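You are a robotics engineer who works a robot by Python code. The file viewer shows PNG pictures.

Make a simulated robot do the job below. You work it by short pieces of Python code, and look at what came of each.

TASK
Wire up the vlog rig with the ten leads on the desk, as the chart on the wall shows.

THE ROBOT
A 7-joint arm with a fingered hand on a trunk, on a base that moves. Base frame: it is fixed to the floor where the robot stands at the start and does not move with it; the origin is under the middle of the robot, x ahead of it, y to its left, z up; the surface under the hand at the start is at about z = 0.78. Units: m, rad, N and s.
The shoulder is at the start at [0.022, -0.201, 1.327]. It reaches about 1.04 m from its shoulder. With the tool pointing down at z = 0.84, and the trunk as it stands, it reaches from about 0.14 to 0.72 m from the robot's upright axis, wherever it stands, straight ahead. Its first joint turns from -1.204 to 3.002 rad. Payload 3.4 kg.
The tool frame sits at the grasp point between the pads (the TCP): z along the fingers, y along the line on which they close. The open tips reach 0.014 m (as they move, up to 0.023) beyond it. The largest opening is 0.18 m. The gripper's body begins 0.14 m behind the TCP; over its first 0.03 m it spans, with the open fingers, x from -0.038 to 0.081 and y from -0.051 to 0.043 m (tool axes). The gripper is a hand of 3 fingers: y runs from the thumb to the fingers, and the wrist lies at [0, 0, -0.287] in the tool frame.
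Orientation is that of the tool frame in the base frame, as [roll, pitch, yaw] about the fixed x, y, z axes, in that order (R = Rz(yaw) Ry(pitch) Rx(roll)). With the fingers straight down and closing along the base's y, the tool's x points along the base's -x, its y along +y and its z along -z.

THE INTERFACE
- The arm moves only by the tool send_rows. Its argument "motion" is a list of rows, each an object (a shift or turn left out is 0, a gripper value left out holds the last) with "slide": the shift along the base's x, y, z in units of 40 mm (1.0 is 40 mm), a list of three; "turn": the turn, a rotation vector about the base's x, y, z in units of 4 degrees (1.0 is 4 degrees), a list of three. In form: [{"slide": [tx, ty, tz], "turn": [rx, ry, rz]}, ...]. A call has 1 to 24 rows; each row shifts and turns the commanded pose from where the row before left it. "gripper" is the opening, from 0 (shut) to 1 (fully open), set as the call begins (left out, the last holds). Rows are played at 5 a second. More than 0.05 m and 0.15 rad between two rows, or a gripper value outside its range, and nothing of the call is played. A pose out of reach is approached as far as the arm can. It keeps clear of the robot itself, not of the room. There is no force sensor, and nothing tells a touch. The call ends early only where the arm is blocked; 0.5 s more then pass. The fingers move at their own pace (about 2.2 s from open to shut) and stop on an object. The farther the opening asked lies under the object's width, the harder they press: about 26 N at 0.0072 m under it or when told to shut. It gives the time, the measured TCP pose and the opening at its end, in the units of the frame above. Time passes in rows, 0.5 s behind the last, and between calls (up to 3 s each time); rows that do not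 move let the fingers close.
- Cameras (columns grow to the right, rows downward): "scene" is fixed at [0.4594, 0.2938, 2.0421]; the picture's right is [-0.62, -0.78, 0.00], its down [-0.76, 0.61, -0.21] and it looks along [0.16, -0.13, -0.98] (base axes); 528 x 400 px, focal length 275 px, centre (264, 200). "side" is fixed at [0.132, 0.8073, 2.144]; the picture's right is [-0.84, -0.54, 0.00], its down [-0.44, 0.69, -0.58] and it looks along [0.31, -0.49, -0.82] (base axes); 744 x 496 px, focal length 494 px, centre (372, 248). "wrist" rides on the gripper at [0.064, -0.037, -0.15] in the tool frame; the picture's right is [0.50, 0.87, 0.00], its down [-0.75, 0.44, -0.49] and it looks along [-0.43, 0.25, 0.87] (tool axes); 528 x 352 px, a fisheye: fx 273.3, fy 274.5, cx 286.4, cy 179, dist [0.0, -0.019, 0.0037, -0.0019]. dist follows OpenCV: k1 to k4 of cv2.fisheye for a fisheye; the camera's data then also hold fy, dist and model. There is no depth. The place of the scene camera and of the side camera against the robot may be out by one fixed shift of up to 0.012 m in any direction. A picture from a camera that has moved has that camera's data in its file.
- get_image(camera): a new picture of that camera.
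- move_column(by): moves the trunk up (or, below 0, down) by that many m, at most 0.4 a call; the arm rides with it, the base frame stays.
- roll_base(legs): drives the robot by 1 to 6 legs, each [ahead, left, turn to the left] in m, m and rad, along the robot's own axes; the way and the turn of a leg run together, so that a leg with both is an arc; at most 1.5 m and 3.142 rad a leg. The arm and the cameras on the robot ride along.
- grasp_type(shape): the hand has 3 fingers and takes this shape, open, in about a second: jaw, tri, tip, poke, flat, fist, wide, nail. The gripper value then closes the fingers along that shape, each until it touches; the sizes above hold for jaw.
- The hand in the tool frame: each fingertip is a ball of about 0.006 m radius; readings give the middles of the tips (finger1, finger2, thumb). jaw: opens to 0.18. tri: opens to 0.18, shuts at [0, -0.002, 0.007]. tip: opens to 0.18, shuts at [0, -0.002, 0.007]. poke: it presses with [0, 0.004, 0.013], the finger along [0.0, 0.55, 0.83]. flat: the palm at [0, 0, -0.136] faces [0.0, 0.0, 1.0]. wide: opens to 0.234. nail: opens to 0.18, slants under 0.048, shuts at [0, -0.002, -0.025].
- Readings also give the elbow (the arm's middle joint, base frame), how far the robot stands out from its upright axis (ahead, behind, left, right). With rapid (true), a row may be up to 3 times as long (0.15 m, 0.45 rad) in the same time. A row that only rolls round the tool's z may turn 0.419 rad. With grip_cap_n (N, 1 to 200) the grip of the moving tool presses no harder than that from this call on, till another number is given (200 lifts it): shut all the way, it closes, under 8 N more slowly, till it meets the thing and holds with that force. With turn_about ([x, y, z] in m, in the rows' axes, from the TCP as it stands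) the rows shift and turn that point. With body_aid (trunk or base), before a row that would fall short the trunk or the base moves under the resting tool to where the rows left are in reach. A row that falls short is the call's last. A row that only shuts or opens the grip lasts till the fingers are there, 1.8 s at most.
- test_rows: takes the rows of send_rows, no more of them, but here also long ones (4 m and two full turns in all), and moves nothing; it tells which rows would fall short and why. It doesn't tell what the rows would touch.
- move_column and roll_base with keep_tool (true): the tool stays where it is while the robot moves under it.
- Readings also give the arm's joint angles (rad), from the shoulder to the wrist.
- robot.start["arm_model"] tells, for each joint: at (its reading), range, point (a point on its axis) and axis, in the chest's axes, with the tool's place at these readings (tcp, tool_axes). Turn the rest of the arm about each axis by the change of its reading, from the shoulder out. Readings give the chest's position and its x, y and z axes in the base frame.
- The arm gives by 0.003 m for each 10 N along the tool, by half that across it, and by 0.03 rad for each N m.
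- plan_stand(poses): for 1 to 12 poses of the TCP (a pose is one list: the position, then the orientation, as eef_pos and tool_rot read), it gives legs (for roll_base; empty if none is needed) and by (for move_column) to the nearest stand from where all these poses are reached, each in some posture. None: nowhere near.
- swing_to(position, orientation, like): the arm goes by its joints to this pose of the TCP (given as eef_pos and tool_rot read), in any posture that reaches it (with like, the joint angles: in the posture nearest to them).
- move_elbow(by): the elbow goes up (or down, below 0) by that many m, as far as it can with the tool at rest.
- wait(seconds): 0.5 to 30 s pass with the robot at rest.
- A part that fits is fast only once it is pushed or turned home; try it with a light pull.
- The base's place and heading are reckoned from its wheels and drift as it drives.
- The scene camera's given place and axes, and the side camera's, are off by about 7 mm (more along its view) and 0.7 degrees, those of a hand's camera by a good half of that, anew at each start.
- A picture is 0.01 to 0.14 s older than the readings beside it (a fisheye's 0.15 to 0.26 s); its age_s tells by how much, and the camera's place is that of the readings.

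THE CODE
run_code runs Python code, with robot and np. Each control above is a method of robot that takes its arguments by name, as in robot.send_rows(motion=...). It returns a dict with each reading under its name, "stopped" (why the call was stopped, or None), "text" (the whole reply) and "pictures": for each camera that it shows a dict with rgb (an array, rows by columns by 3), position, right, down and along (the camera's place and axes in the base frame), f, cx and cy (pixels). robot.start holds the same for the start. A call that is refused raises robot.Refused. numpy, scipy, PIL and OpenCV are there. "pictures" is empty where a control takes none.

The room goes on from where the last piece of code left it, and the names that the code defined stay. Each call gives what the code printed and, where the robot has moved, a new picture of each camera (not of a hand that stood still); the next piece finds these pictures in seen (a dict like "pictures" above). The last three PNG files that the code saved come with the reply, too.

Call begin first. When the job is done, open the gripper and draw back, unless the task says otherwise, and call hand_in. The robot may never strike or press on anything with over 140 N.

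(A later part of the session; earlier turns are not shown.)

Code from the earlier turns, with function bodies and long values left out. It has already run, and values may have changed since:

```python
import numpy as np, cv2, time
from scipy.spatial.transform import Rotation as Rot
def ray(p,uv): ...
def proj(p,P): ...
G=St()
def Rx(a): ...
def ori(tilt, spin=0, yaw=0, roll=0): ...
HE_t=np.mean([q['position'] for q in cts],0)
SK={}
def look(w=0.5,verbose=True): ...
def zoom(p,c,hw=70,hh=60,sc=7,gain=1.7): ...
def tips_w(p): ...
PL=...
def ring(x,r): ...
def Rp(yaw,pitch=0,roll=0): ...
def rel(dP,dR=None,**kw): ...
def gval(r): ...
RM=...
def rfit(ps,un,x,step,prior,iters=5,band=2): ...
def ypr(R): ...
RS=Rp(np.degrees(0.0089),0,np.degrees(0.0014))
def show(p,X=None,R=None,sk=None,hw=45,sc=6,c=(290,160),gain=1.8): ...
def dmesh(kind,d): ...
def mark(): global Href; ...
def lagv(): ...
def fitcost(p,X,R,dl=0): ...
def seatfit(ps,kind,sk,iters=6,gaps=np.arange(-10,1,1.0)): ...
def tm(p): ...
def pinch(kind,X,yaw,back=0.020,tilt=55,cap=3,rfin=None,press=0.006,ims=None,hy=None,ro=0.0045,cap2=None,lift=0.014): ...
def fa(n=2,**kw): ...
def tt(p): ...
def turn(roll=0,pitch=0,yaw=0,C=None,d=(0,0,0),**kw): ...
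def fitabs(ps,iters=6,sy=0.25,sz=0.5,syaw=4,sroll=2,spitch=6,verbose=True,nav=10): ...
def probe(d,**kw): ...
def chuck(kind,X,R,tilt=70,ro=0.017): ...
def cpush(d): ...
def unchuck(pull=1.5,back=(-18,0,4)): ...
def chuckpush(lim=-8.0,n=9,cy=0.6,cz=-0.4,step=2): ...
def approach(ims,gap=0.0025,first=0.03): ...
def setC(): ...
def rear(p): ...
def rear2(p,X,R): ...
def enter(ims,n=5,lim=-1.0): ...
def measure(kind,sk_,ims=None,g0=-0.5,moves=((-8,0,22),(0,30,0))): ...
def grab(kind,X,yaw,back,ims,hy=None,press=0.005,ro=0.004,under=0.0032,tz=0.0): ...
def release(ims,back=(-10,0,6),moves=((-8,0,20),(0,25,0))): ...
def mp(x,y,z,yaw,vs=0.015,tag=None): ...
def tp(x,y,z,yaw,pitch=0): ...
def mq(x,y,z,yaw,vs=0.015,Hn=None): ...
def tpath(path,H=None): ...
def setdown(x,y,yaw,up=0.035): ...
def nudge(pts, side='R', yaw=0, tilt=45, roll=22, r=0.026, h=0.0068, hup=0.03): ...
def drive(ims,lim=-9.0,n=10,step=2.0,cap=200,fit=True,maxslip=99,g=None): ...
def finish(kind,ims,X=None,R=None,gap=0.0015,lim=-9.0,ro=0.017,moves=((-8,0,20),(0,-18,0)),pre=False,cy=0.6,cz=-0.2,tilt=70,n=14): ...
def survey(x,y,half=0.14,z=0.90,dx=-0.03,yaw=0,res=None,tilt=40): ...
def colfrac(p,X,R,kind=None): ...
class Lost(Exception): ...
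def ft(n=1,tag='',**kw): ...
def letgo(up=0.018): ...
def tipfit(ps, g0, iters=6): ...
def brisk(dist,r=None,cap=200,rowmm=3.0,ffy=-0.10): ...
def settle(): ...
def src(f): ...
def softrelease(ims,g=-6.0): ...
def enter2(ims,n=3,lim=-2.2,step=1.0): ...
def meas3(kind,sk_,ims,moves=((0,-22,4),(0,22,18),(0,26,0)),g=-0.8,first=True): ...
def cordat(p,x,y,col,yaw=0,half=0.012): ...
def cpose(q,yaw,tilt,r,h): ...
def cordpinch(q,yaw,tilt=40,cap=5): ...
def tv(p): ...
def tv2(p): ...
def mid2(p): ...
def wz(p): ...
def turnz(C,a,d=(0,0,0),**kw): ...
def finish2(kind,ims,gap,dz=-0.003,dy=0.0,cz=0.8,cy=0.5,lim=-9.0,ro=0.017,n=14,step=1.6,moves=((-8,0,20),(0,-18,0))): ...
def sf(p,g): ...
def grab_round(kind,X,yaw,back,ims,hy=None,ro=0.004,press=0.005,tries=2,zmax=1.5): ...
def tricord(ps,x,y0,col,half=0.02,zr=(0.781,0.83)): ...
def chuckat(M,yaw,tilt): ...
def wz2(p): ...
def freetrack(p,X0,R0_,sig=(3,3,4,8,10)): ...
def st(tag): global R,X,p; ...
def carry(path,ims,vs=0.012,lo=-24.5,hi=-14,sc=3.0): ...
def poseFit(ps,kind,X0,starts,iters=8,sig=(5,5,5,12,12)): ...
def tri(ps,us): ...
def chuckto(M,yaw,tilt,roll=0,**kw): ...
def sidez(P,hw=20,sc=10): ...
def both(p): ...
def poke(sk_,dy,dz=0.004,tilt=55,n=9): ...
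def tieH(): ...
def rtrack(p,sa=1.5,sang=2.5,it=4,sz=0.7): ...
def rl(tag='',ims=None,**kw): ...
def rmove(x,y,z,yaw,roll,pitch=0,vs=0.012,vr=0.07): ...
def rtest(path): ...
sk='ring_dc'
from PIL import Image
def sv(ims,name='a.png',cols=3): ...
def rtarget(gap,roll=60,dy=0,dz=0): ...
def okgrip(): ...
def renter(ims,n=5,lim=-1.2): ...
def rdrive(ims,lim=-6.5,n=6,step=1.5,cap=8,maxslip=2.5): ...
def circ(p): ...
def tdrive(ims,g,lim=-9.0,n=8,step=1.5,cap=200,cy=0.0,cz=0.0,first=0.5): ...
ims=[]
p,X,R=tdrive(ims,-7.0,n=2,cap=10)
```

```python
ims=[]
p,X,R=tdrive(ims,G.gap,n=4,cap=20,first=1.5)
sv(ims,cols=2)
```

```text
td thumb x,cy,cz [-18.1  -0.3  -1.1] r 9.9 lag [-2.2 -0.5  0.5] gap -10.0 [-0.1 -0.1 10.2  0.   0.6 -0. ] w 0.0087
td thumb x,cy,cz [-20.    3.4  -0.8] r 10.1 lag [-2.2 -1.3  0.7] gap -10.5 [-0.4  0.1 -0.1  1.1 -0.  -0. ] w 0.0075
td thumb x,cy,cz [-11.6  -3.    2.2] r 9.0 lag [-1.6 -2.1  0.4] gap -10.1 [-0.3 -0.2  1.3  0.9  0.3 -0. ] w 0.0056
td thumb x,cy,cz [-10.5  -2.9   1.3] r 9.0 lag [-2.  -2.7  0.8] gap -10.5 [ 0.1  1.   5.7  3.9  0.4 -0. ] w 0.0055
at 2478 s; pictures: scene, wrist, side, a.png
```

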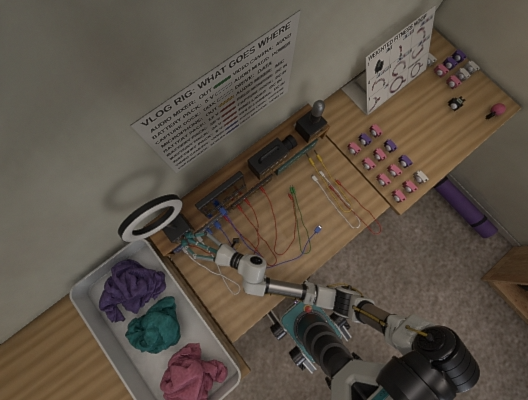

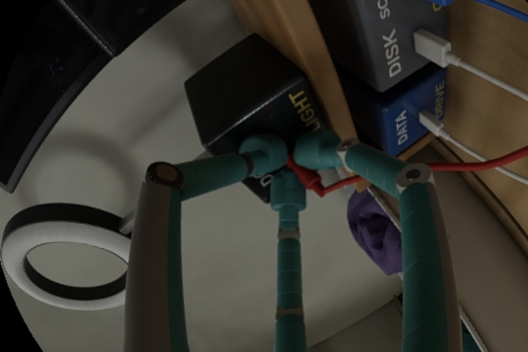

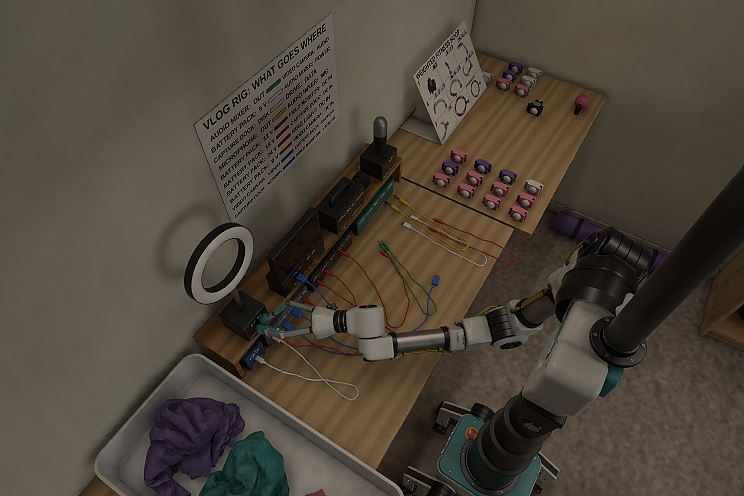

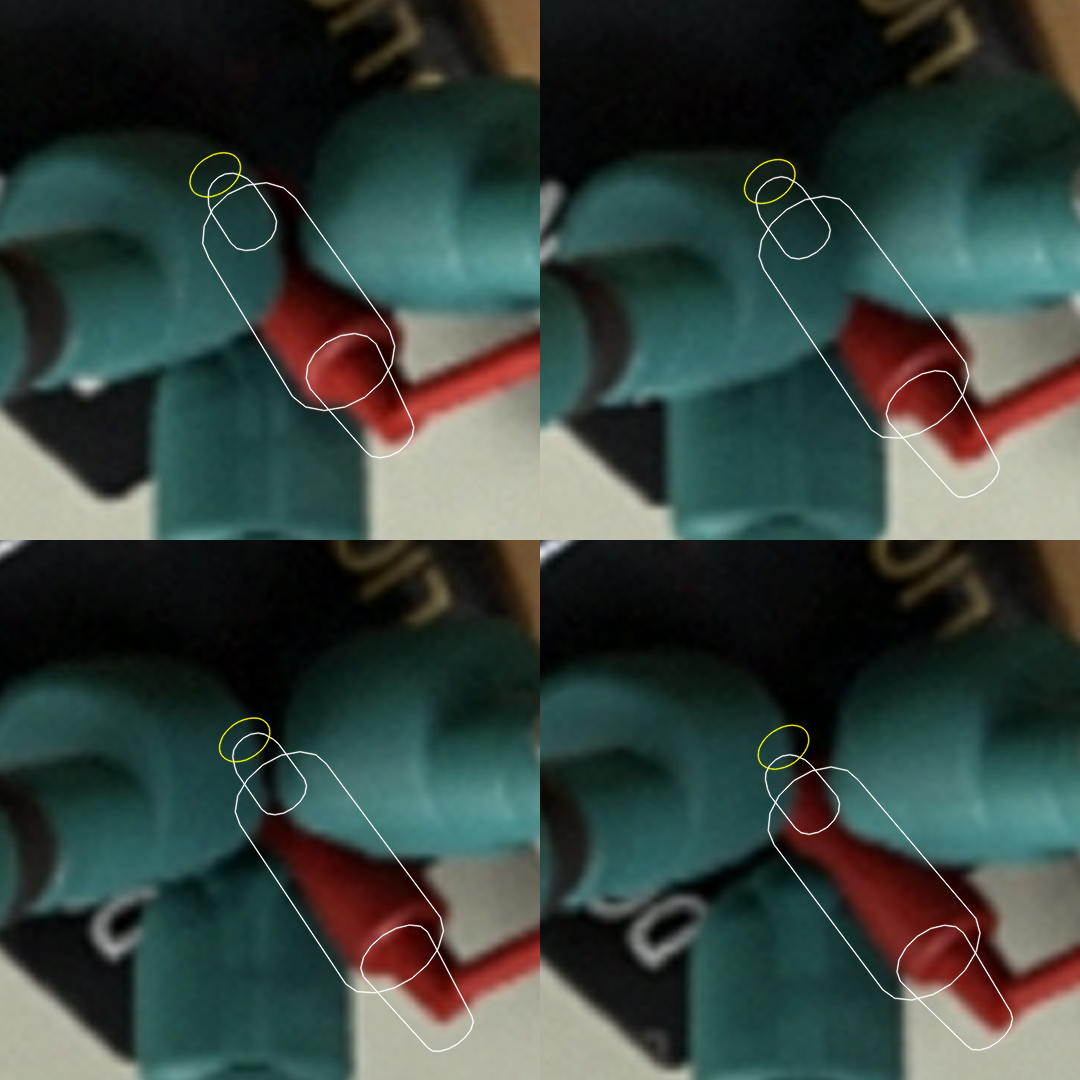

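```python
ims=[]
print(np.round((tips_w(G.p)-SK[sk])@RS*1e3,1))
rel([0,0,0],gripper=gval(0.0135),grip_cap_n=3,hold=0)
rel(RS@np.array([-2.5,2.5,-1.2])*1e-3,vs=0.004)
p=look(0.5,False)
x,(m_,X,R)=seatfit([p],'dc',sk,8,gaps=[-6.5]); ims.append(show(p,X,R,sk)); ims.append(show(p,gain=3)); print('col',colfrac(p,X,R),G.r['width'],np.round((tips_w(p)-SK[sk])@RS*1e3,1),np.round(lagv(),1))
sv(ims); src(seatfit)
```

```text
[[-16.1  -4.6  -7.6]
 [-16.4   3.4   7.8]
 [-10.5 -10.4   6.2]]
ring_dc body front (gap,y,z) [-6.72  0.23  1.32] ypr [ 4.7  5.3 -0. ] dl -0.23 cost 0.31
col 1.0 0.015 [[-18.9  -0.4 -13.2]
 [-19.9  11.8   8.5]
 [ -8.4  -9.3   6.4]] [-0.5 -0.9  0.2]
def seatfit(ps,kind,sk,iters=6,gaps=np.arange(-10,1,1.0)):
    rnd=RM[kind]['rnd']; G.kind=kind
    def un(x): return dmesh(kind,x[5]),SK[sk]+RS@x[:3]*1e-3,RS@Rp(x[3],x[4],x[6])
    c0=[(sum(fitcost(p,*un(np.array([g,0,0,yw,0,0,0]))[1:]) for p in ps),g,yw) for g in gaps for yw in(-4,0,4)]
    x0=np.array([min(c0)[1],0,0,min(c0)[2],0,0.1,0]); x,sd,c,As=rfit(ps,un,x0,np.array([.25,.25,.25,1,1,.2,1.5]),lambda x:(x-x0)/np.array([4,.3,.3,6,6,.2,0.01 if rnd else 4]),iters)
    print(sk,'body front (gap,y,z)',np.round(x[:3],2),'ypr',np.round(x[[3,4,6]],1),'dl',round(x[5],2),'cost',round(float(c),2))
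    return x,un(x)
at 2481 s; pictures: scene, wrist, side, a.png
```

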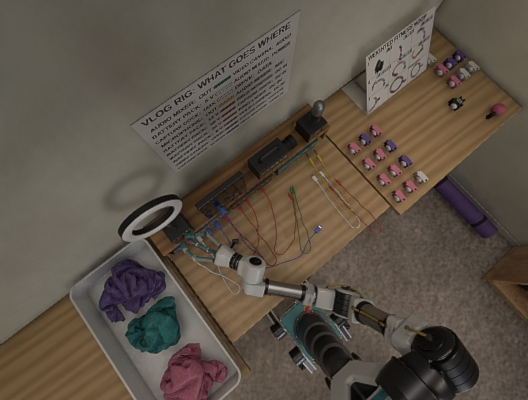

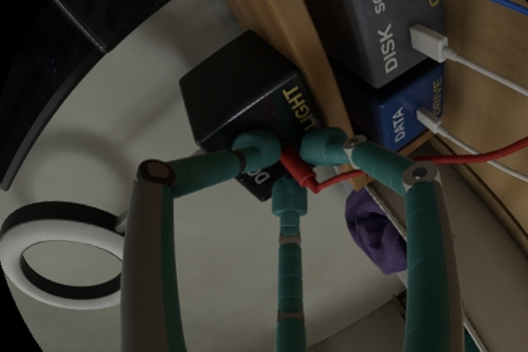

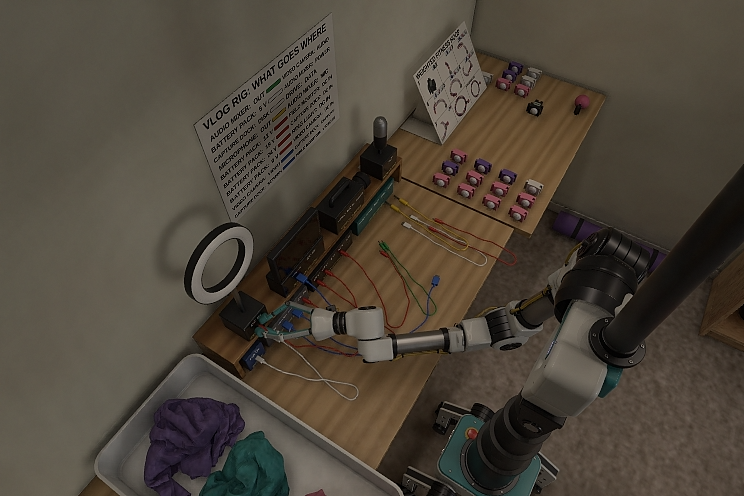

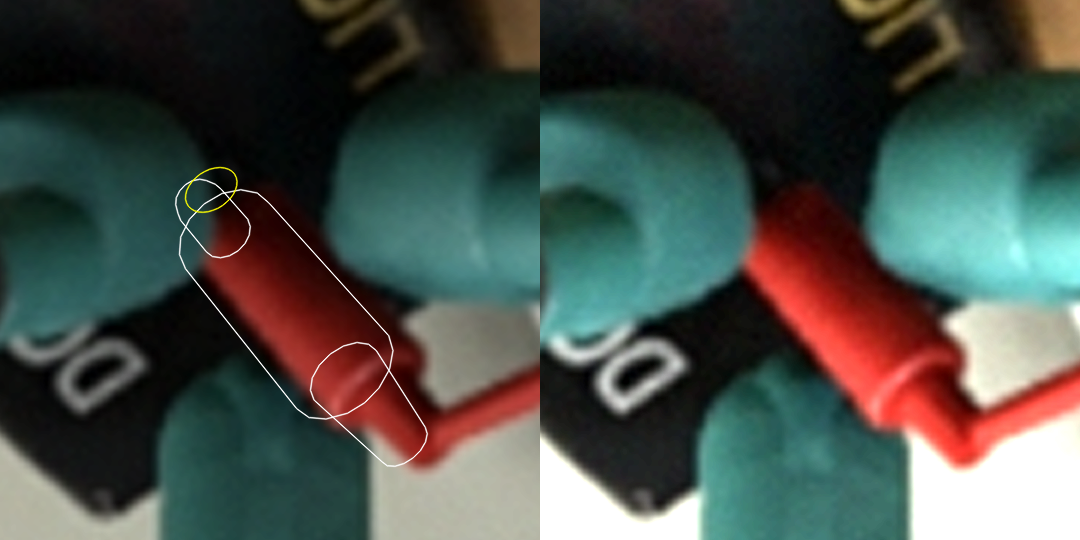

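```python
def pivfit(ps,kind,sk_,gaps=(-8,-7,-6,-5,-4),it=8,so=0.3,verbose=True,yaws=(-8,-4,0,4,8),pits=(0,4,8,12),syaw=6):
    G.kind=kind
    def un(x):
        R=RS@Rp(x[3],x[4],0); return dmesh(kind,x[5]),SK[sk_]+RS@np.array([0.001,x[1]*1e-3,x[2]*1e-3])+R[:,0]*(x[0]-1)*1e-3,R
    c0=sorted((sum(fitcost(p,*un(np.array([g,0,0,yw,pt,0]))[1:]) for p in ps),g,yw,pt) for g in gaps for yw in yaws for pt in pits)
    _,g,yw,pt=c0[0]; x0=np.array([g,0,0,yw,pt,0.1]); xp=np.array([g,0,0,0,pt,0.1])
    x,sd,c,As=rfit(ps,un,x0,np.array([.25,.25,.25,1,1,.2]),lambda x:(x-xp)/np.array([4,so,so,syaw,6,.15]),it)
    if verbose: print(sk_,'gap,y,z',np.round(x[:3],2),'yaw,pitch',np.round(x[3:5],1),'dl %.2f cost %.2f'%(x[5],c),'sd',np.round(sd,2),[np.round(k,2).tolist() for k in c0[:3]])
    return x,un(x)
x,(m_,X,R)=pivfit([G.p],'dc',sk); ims=[show(G.p,X,R,sk,gain=2.5)]; sv(ims)
t=(tips_w(G.p)-X)@R*1e3; print(np.round(t,1),np.round(np.hypot(t[:,1],t[:,2]),1))
```

```text
ring_dc gap,y,z [-3.42 -0.1   1.  ] yaw,pitch [7.  3.4] dl 0.29 cost 0.26 sd [0.39 0.26 0.1  0.71 0.23 0.05] [[0.17, -4.0, 8.0, 0.0], [0.17, -4.0, 8.0, 12.0], [0.18, -5.0, 8.0, 0.0]]
[[-16.2   2.1 -13. ]
 [-14.4  14.4   8.7]
 [ -5.7  -8.    6. ]] [13.2 16.8 10. ]
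at 2481 s; pictures: a.png
```

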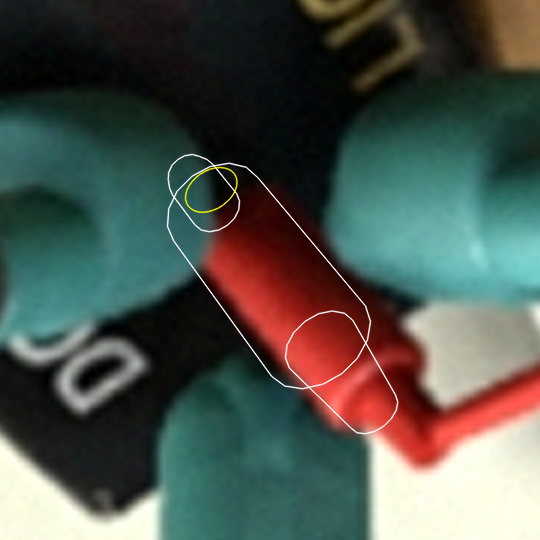

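```python
def pv(g,yw,pt,sk_=None):
    R=RS@Rp(yw,pt,0); return SK[sk_ or sk]+RS@np.array([0.001,0,0])+R[:,0]*(g-1)*1e-3,R
p=G.p; ims=[]
for g,yw,pt in [(-6,0,9),(-7.5,0,9),(-9,0,9),(-6,-6,9),(-7.5,6,9),(-9,6,9)]:
    X,R=pv(g,yw,pt); ims.append(show(p,X,R,sk,gain=2.5)); print(g,yw,pt,round(fitcost(p,X,R),3))
sv(ims); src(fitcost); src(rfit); print(p['nlm'],p['sd'])
```

```text
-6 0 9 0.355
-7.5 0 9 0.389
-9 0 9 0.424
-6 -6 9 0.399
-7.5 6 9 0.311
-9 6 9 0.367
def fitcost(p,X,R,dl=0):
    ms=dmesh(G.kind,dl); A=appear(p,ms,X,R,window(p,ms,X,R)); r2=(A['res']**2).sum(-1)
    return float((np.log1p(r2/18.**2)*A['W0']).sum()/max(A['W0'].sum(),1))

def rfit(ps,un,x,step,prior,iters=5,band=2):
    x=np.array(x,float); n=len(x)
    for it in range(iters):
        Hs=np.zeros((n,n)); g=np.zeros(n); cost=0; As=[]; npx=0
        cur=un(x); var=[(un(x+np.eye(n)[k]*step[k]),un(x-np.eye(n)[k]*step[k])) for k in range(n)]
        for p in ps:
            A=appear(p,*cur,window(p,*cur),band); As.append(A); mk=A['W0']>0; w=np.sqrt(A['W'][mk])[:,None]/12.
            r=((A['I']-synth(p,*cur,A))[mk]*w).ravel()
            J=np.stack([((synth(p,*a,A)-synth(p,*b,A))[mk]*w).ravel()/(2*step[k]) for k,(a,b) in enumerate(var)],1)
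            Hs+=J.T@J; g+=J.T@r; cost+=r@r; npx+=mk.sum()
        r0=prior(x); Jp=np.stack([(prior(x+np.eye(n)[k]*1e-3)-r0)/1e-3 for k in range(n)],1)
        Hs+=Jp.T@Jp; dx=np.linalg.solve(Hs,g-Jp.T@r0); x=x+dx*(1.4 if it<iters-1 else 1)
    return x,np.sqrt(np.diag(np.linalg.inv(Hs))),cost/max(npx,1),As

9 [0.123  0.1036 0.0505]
at 2481 s; pictures: a.png
```

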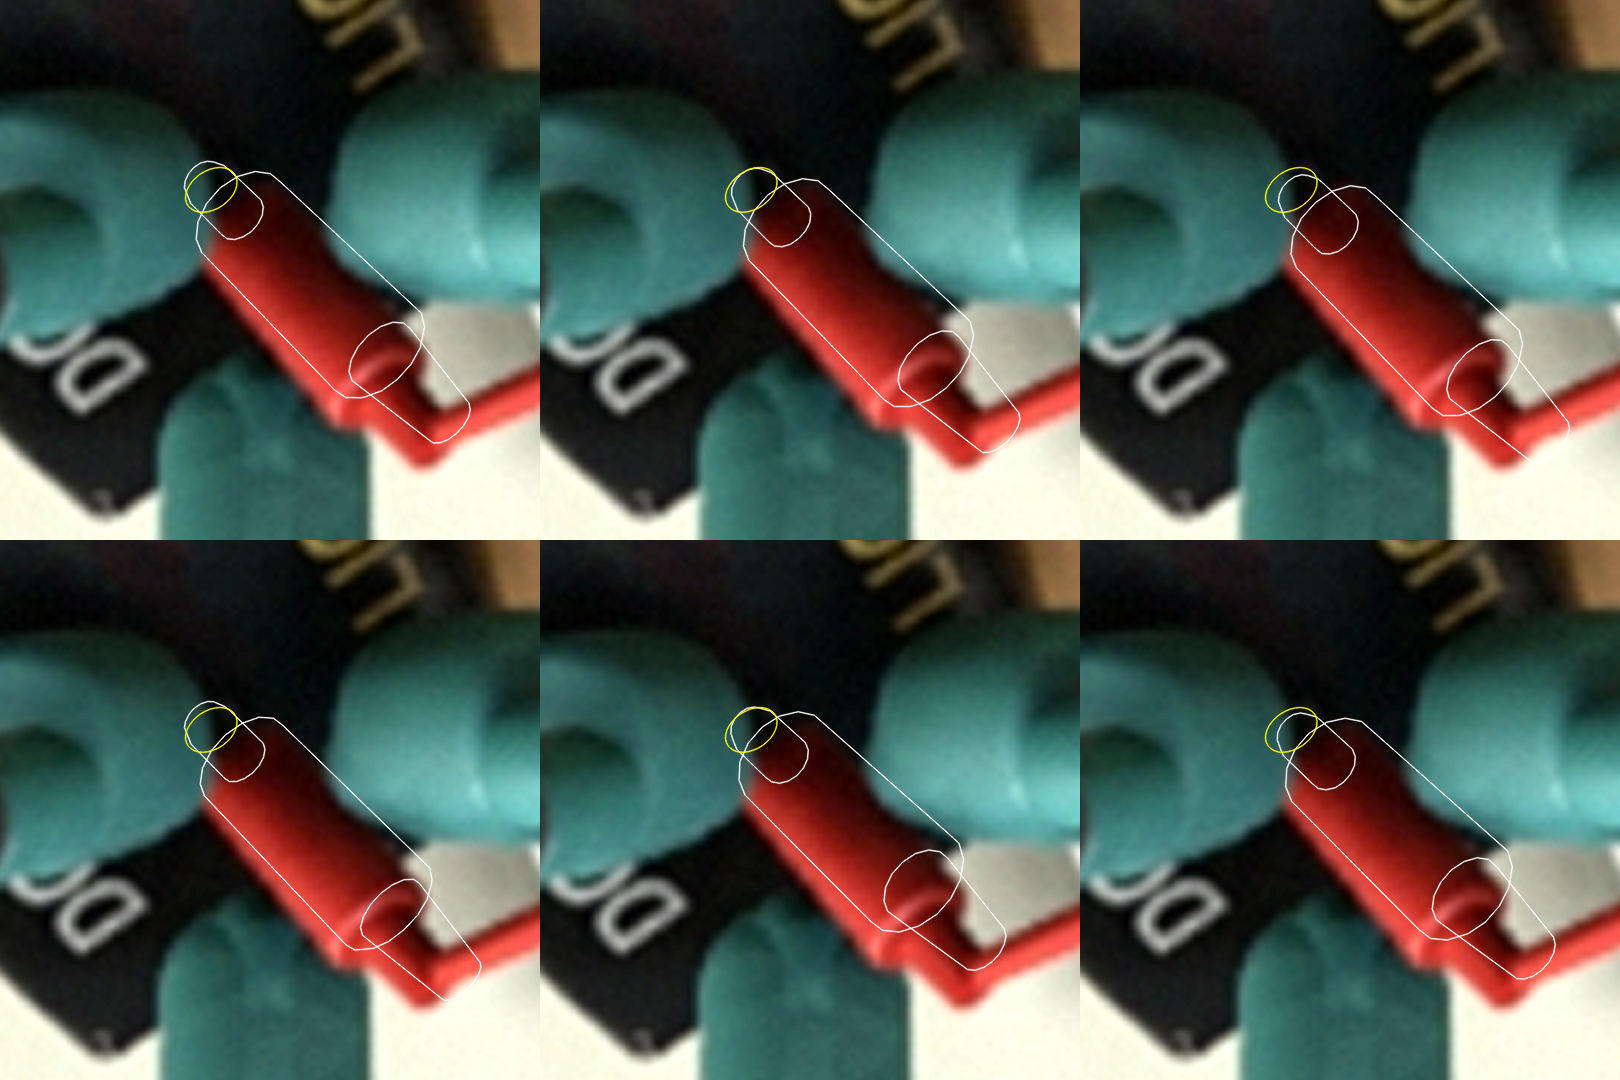

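```python
def ruler(p,kind=None,gaps=(0,-3,-6,-9),gain=2.5,c=(292,168),hw=36,sc=8,sk_=None):
    kind=kind or G.kind; sk_=sk_ or sk; o,fw,_=zoom(p,c,hw,hw,sc,gain); m=RM[kind]; cols=[(0,255,0),(255,255,0),(0,200,255),(255,255,255)]
    for g,cl in zip(gaps,cols):
        q=ring(g-m['Lb'],PL[kind]['W']/2); cv2.polylines(o,[np.round(fw(proj(p,SK[sk_]+q*1e-3@RS.T))*4).astype(np.int32)],True,cl,1,cv2.LINE_AA,2)
    q=ring(0,m['wt']/2+0.3); cv2.polylines(o,[np.round(fw(proj(p,SK[sk_]+q*1e-3@RS.T))*4).astype(np.int32)],True,(255,0,255),1,cv2.LINE_AA,2)
    return o
def st(tag,ims):
    p=look(0.5,False); t=(tips_w(p)-SK[sk])@RS*1e3; print(tag,np.round(t,1).tolist(),'d',np.round(np.hypot(t[:,1],t[:,2]),1),'lag',np.round(lagv(),1),'w',G.r['width'],'t',p['r']['t']); ims.append(ruler(p)); return p,t
ims=[ruler(G.p)]; mark()
rel(RS@np.array([1.5,-1.9,0.3])*1e-3,gripper=gval(0.0106),grip_cap_n=3,hold=2)
st('closed',ims)
rel(RS@np.array([1.5,0,0])*1e-3); st('+1.5',ims)
sv(ims)
```

```text
closed [[-16.5, -1.2, -9.9], [-18.5, 7.2, 8.1], [-10.4, -8.3, 7.2]] d [10.  10.8 11. ] lag [-0.4  0.3  0.6] w 0.0123 t 2482.0
+1.5 [[-15.2, -1.9, -9.7], [-16.6, 7.2, 9.1], [-9.3, -9.5, 6.3]] d [ 9.9 11.6 11.3] lag [-0.6 -0.4  0.9] w 0.0124 t 2483.1
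at 2483 s; pictures: scene, wrist, side, a.png
```

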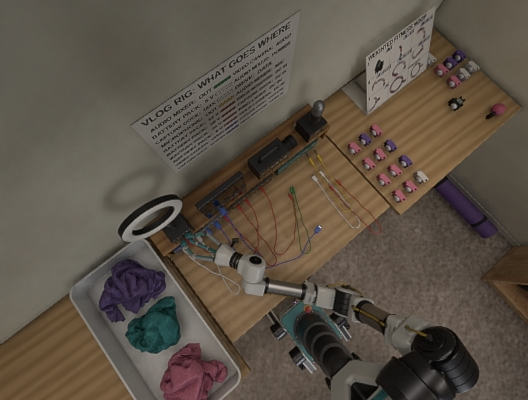

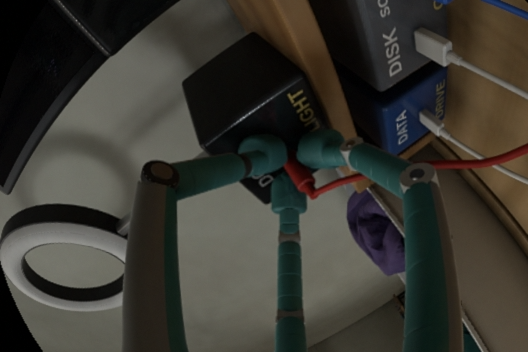

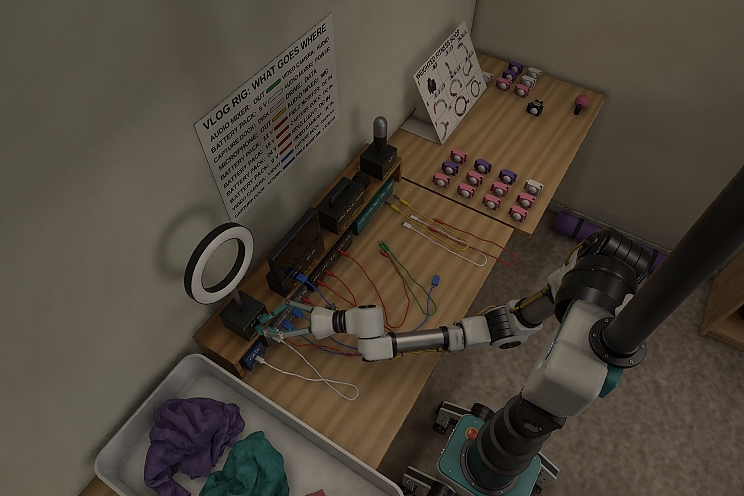

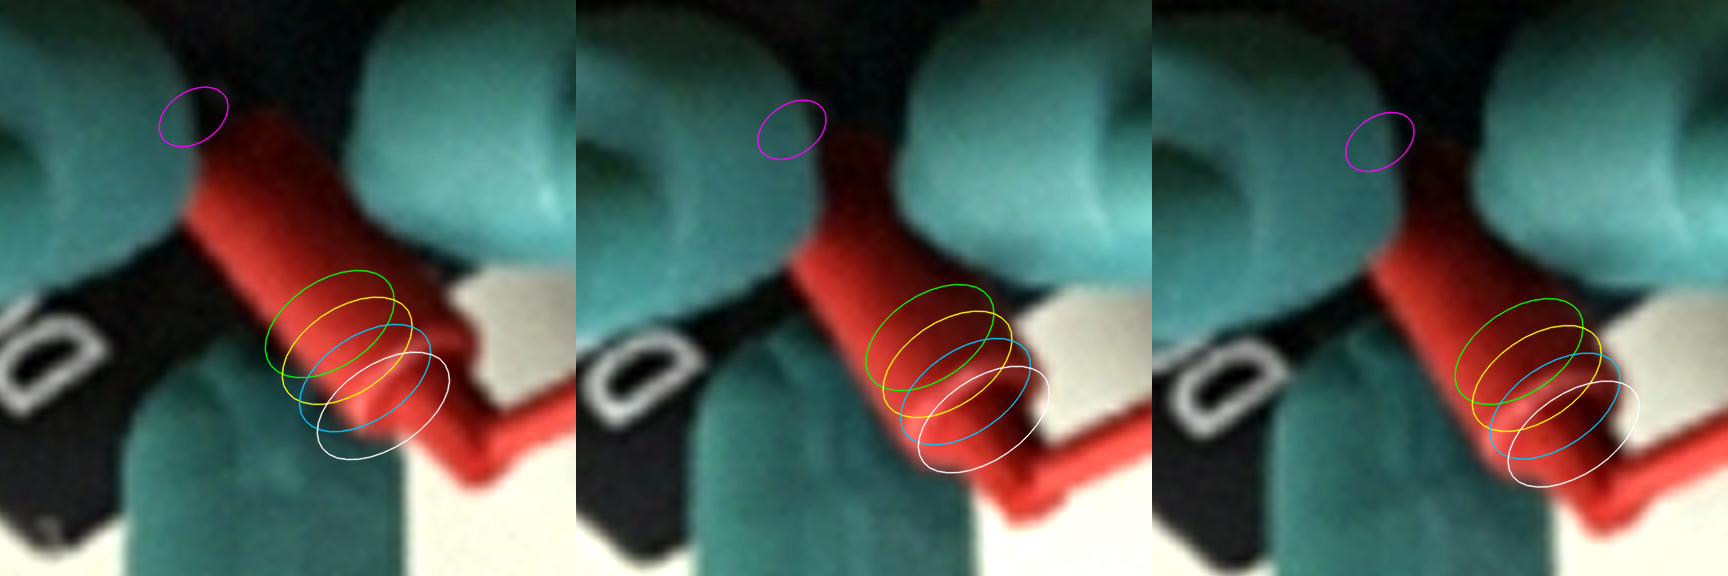

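```python
p=G.p
def toolplane(p,uv,dirxy):
    d=ray(p,np.array(uv,float))@p['Rt']; o=p['Rt'].T@(p['position']-p['Pt']); n=np.array([-dirxy[1],dirxy[0],0]); t=-(o@n)/(d@n); q=o+d*t[:,None]
    return np.c_[q[:,:2]@np.array(dirxy),q[:,2]]*1e3
print('f2',np.round(toolplane(p,[[288,190],[288,212],[289,236],[290,315]],[-0.866,0.5]),0))
print('f1',np.round(toolplane(p,[[312,150],[338,150],[349,148],[380,160],[418,178],[425,260],[430,345]],[0.866,0.5]),0))
print('th',np.round(toolplane(p,[[272,155],[250,158],[242,163],[200,172],[160,177],[152,260],[150,345]],[0,-1]),0))
P,Rt=p['Pt'],p['Rt']
for tilt,roll in[(85,60),(85,30),(80,45)]:
    R1=RS@Rx(roll)@ori(tilt,90,0); P1=SK[sk]+RS@np.array([-0.008,0,0])-R1@[0,0,0.007]
    print(tilt,roll,robot.test_rows(motion=[{'slide':((P1-P)/0.04).tolist(),'turn':(Rot.from_matrix(R1@Rt.T).as_rotvec()/np.radians(4)).tolist()}])['text'].split('\n')[0][:200], 'cam',np.round(P1+R1@HE_t,3))
print(np.round(ypr(RS.T@Rt@ori(55,90,0).T),1))
```

```text
f2 [[ 76.  97.]
 [ 92.  80.]
 [ 51.  -5.]
 [ 48. -71.]]
f1 [[  16.    9.]
 [  32.   -8.]
 [  38.  -12.]
 [  48.  -38.]
 [  57.  -63.]
 [  44. -100.]
 [  37. -125.]]
th [[  13.    5.]
 [  26.  -13.]
 [  29.  -22.]
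 [  46.  -48.]
 [  58.  -64.]
 [  46. -101.]
 [  39. -125.]]
85 60 every row is in reach cam [0.558 0.382 0.902]
85 30 every row is in reach cam [0.558 0.378 0.945]
80 45 every row is in reach cam [0.564 0.368 0.933]
[-2.1  4.6 60.4]
at 2483 s; pictures: scene, wrist, side
```

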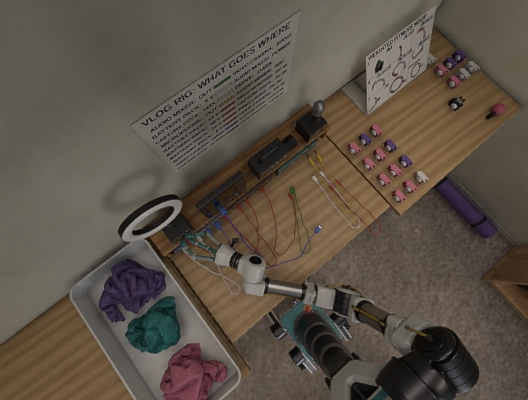

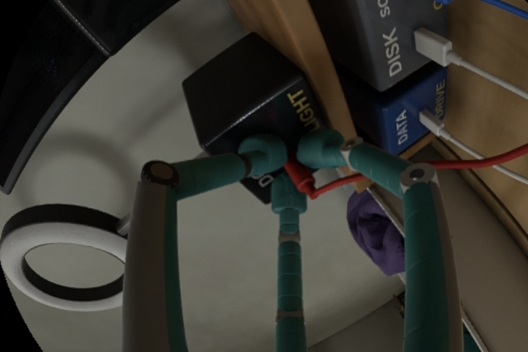

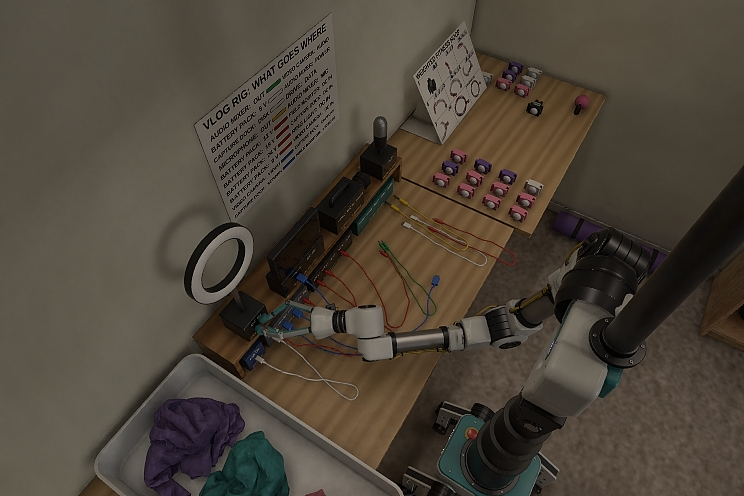

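```python
def chuckpose2(xc,tilt,roll,cy=0.0,cz=0.0,r=11.0):
    off=r*np.cos(np.radians(tilt))**2/(4*np.sin(np.radians(tilt)))
    R1=RS@Rx(roll)@ori(tilt,90,0); M=SK[sk]+RS@(np.array([xc,cy,cz])+Rx(roll)@np.array([0,0.6,off]))*1e-3
    return M-R1@np.array([0,0,0.007]),R1
p=G.p; print('centroid tool',np.round(p['Rt'].T@(tips_w(p).mean(0)-p['Pt'])*1e3,1))
P,R1=chuckpose2(-13.7,55,60); print(np.round(RS.T@(P+R1@[0,0,0.007]-p['Pt']-p['Rt']@[0,0,0.007])*1e3,1))
ims=[]
for xc,tilt,roll in[(-12.9,64,56),(-13.1,73,51)]:
    P,R1=chuckpose2(xc,tilt,roll,cz=-0.4); p=G.p; rel(P-p['Pt'],R1@p['Rt'].T,vs=0.003,vr=0.045); p,t=st('tilt %d'%tilt,ims); print('   circ',np.round(circ(p)[0],1))
sv(ims)
```

```text
centroid tool [-0.1  0.5  6.9]
[-0.3  1.2 -0.9]
tilt 64 [[-15.1, -0.2, -11.3], [-15.7, 10.3, 6.8], [-10.1, -7.1, 5.2]] d [11.3 12.3  8.8] lag [-1.   0.3  0.7] w 0.0122 t 2484.6
   circ [-10.1   2.2  -0.6]
tilt 73 [[-13.8, -0.9, -12.7], [-14.4, 11.2, 4.4], [-11.0, -6.9, 4.7]] d [12.7 12.   8.3] lag [-0.8  0.8 -0.5] w 0.0122 t 2486.5
   circ [-11.    2.1  -2. ]
at 2487 s; pictures: scene, wrist, side, a.png
```

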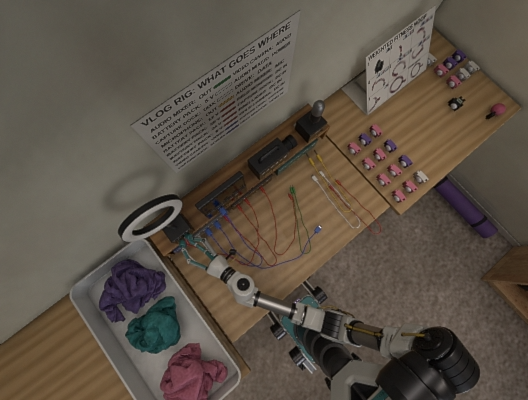

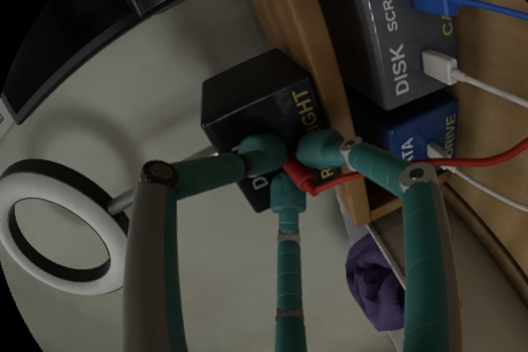

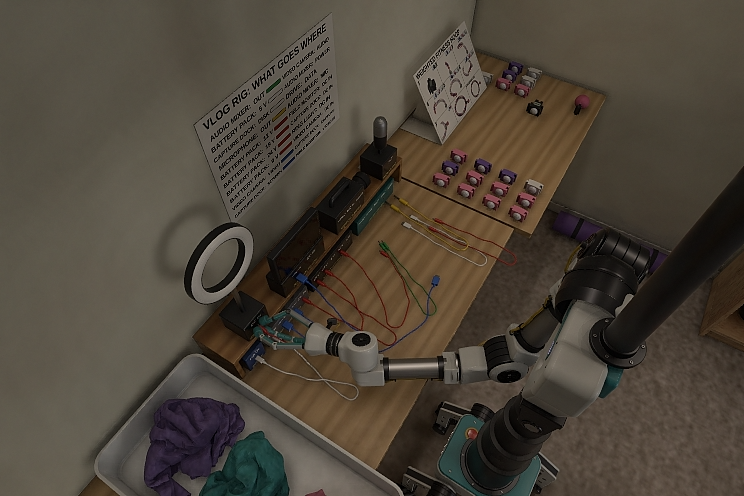

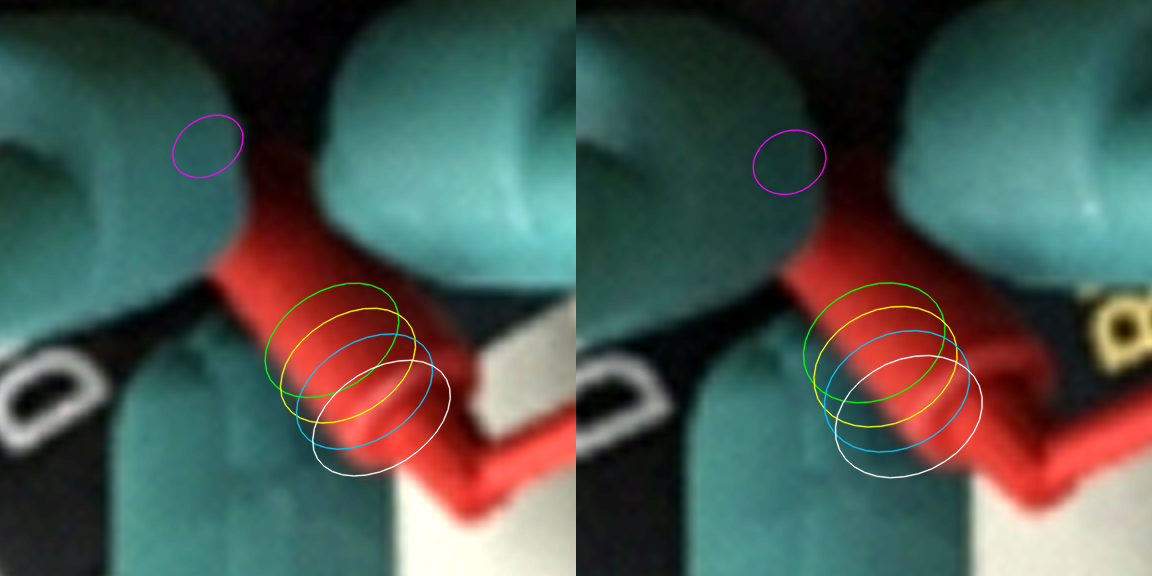

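```python
ims=[]
rel(RS@np.array([0.3,-1.8,2.0])*1e-3,vs=0.002); p,t=st('c',ims); print('   circ',np.round(circ(p)[0],1))
sv(ims)
```

```text
c [[-12.7, -3.1, -10.3], [-13.2, 9.0, 6.8], [-9.8, -9.0, 7.1]] d [10.7 11.3 11.5] lag [ 0.1  0.4 -0.1] w 0.0119 t 2487.8
   circ [-9.8 -0.1  0.4]
at 2488 s; pictures: scene, wrist, side, a.png
```

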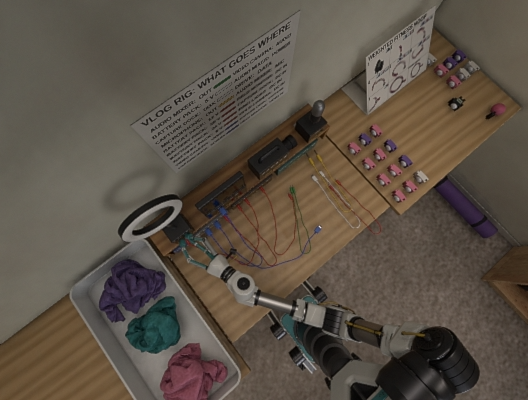

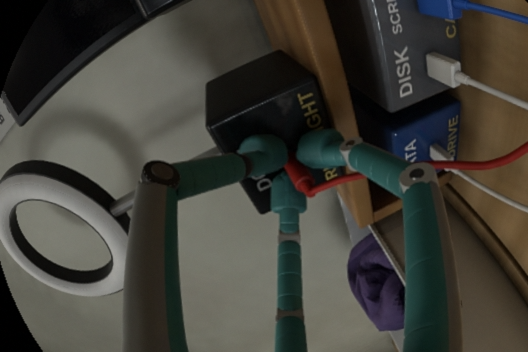

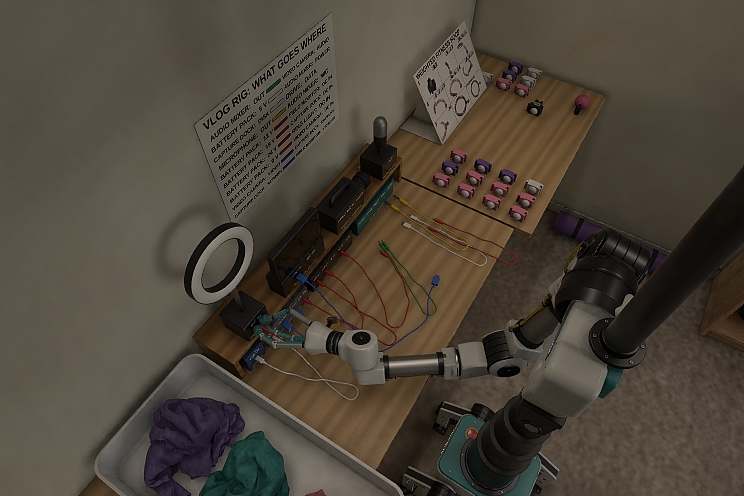

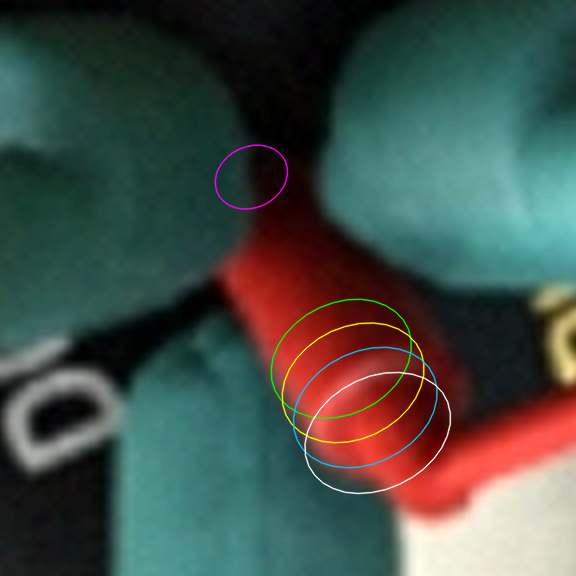

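```python
ims=[]; mark()
rel(RS@np.array([0.3,-0.3,0.5])*1e-3,gripper=gval(0.009),grip_cap_n=14,hold=1); p,t=st('sq',ims); c,rr=circ(p); print('   circ',np.round(c,1),'f12 %.1f'%np.linalg.norm(t[0]-t[1]))
for k in range(3):
    rel(RS@np.array([1.3,np.clip(-0.1-c[1],-1.5,1.5)*0.8,np.clip(0.7-c[2],-1.5,1.5)*0.8])*1e-3,vs=0.002); p,t=st('push',ims); c,rr=circ(p); f12=np.linalg.norm(t[0]-t[1]); print('   circ',np.round(c,1),'f12 %.1f'%f12)
    if t[:,0].max()>-7.3 or lagv()[0]<-7: break
sv(ims,cols=2)
```

```text
sq [[-12.9, -4.2, -7.8], [-13.9, 5.8, 7.6], [-11.4, -7.0, 6.7]] d [8.8 9.6 9.7] lag [-0.1 -0.3  0.8] w 0.0101 t 2489.5
   circ [-11.4  -0.1   0.5] f12 18.4
push [[-12.4, -6.2, -7.4], [-13.1, 5.7, 7.7], [-10.9, -6.0, 6.1]] d [9.6 9.6 8.6] lag [-0.7 -0.4  0.7] w 0.0104 t 2490.9
   circ [-10.9   0.9  -0.7] f12 19.2
push [[-11.7, -8.1, -1.0], [-12.4, 1.9, 6.5], [-13.2, -5.2, 5.7]] d [8.2 6.8 7.7] lag [-1.   0.   0.4] w 0.0093 t 2491.9
   circ [-13.2  -0.9  -0.2] f12 12.6
push [[-10.1, -3.4, -5.8], [-7.8, 7.9, 7.9], [-6.6, -7.5, 8.9]] d [ 6.7 11.2 11.6] lag [-1.1 -0.4 -0.1] w 0.0058 t 2493.4
   circ [-6.6 -0.1  3. ] f12 17.9
at 2493 s; pictures: scene, wrist, side, a.png
```

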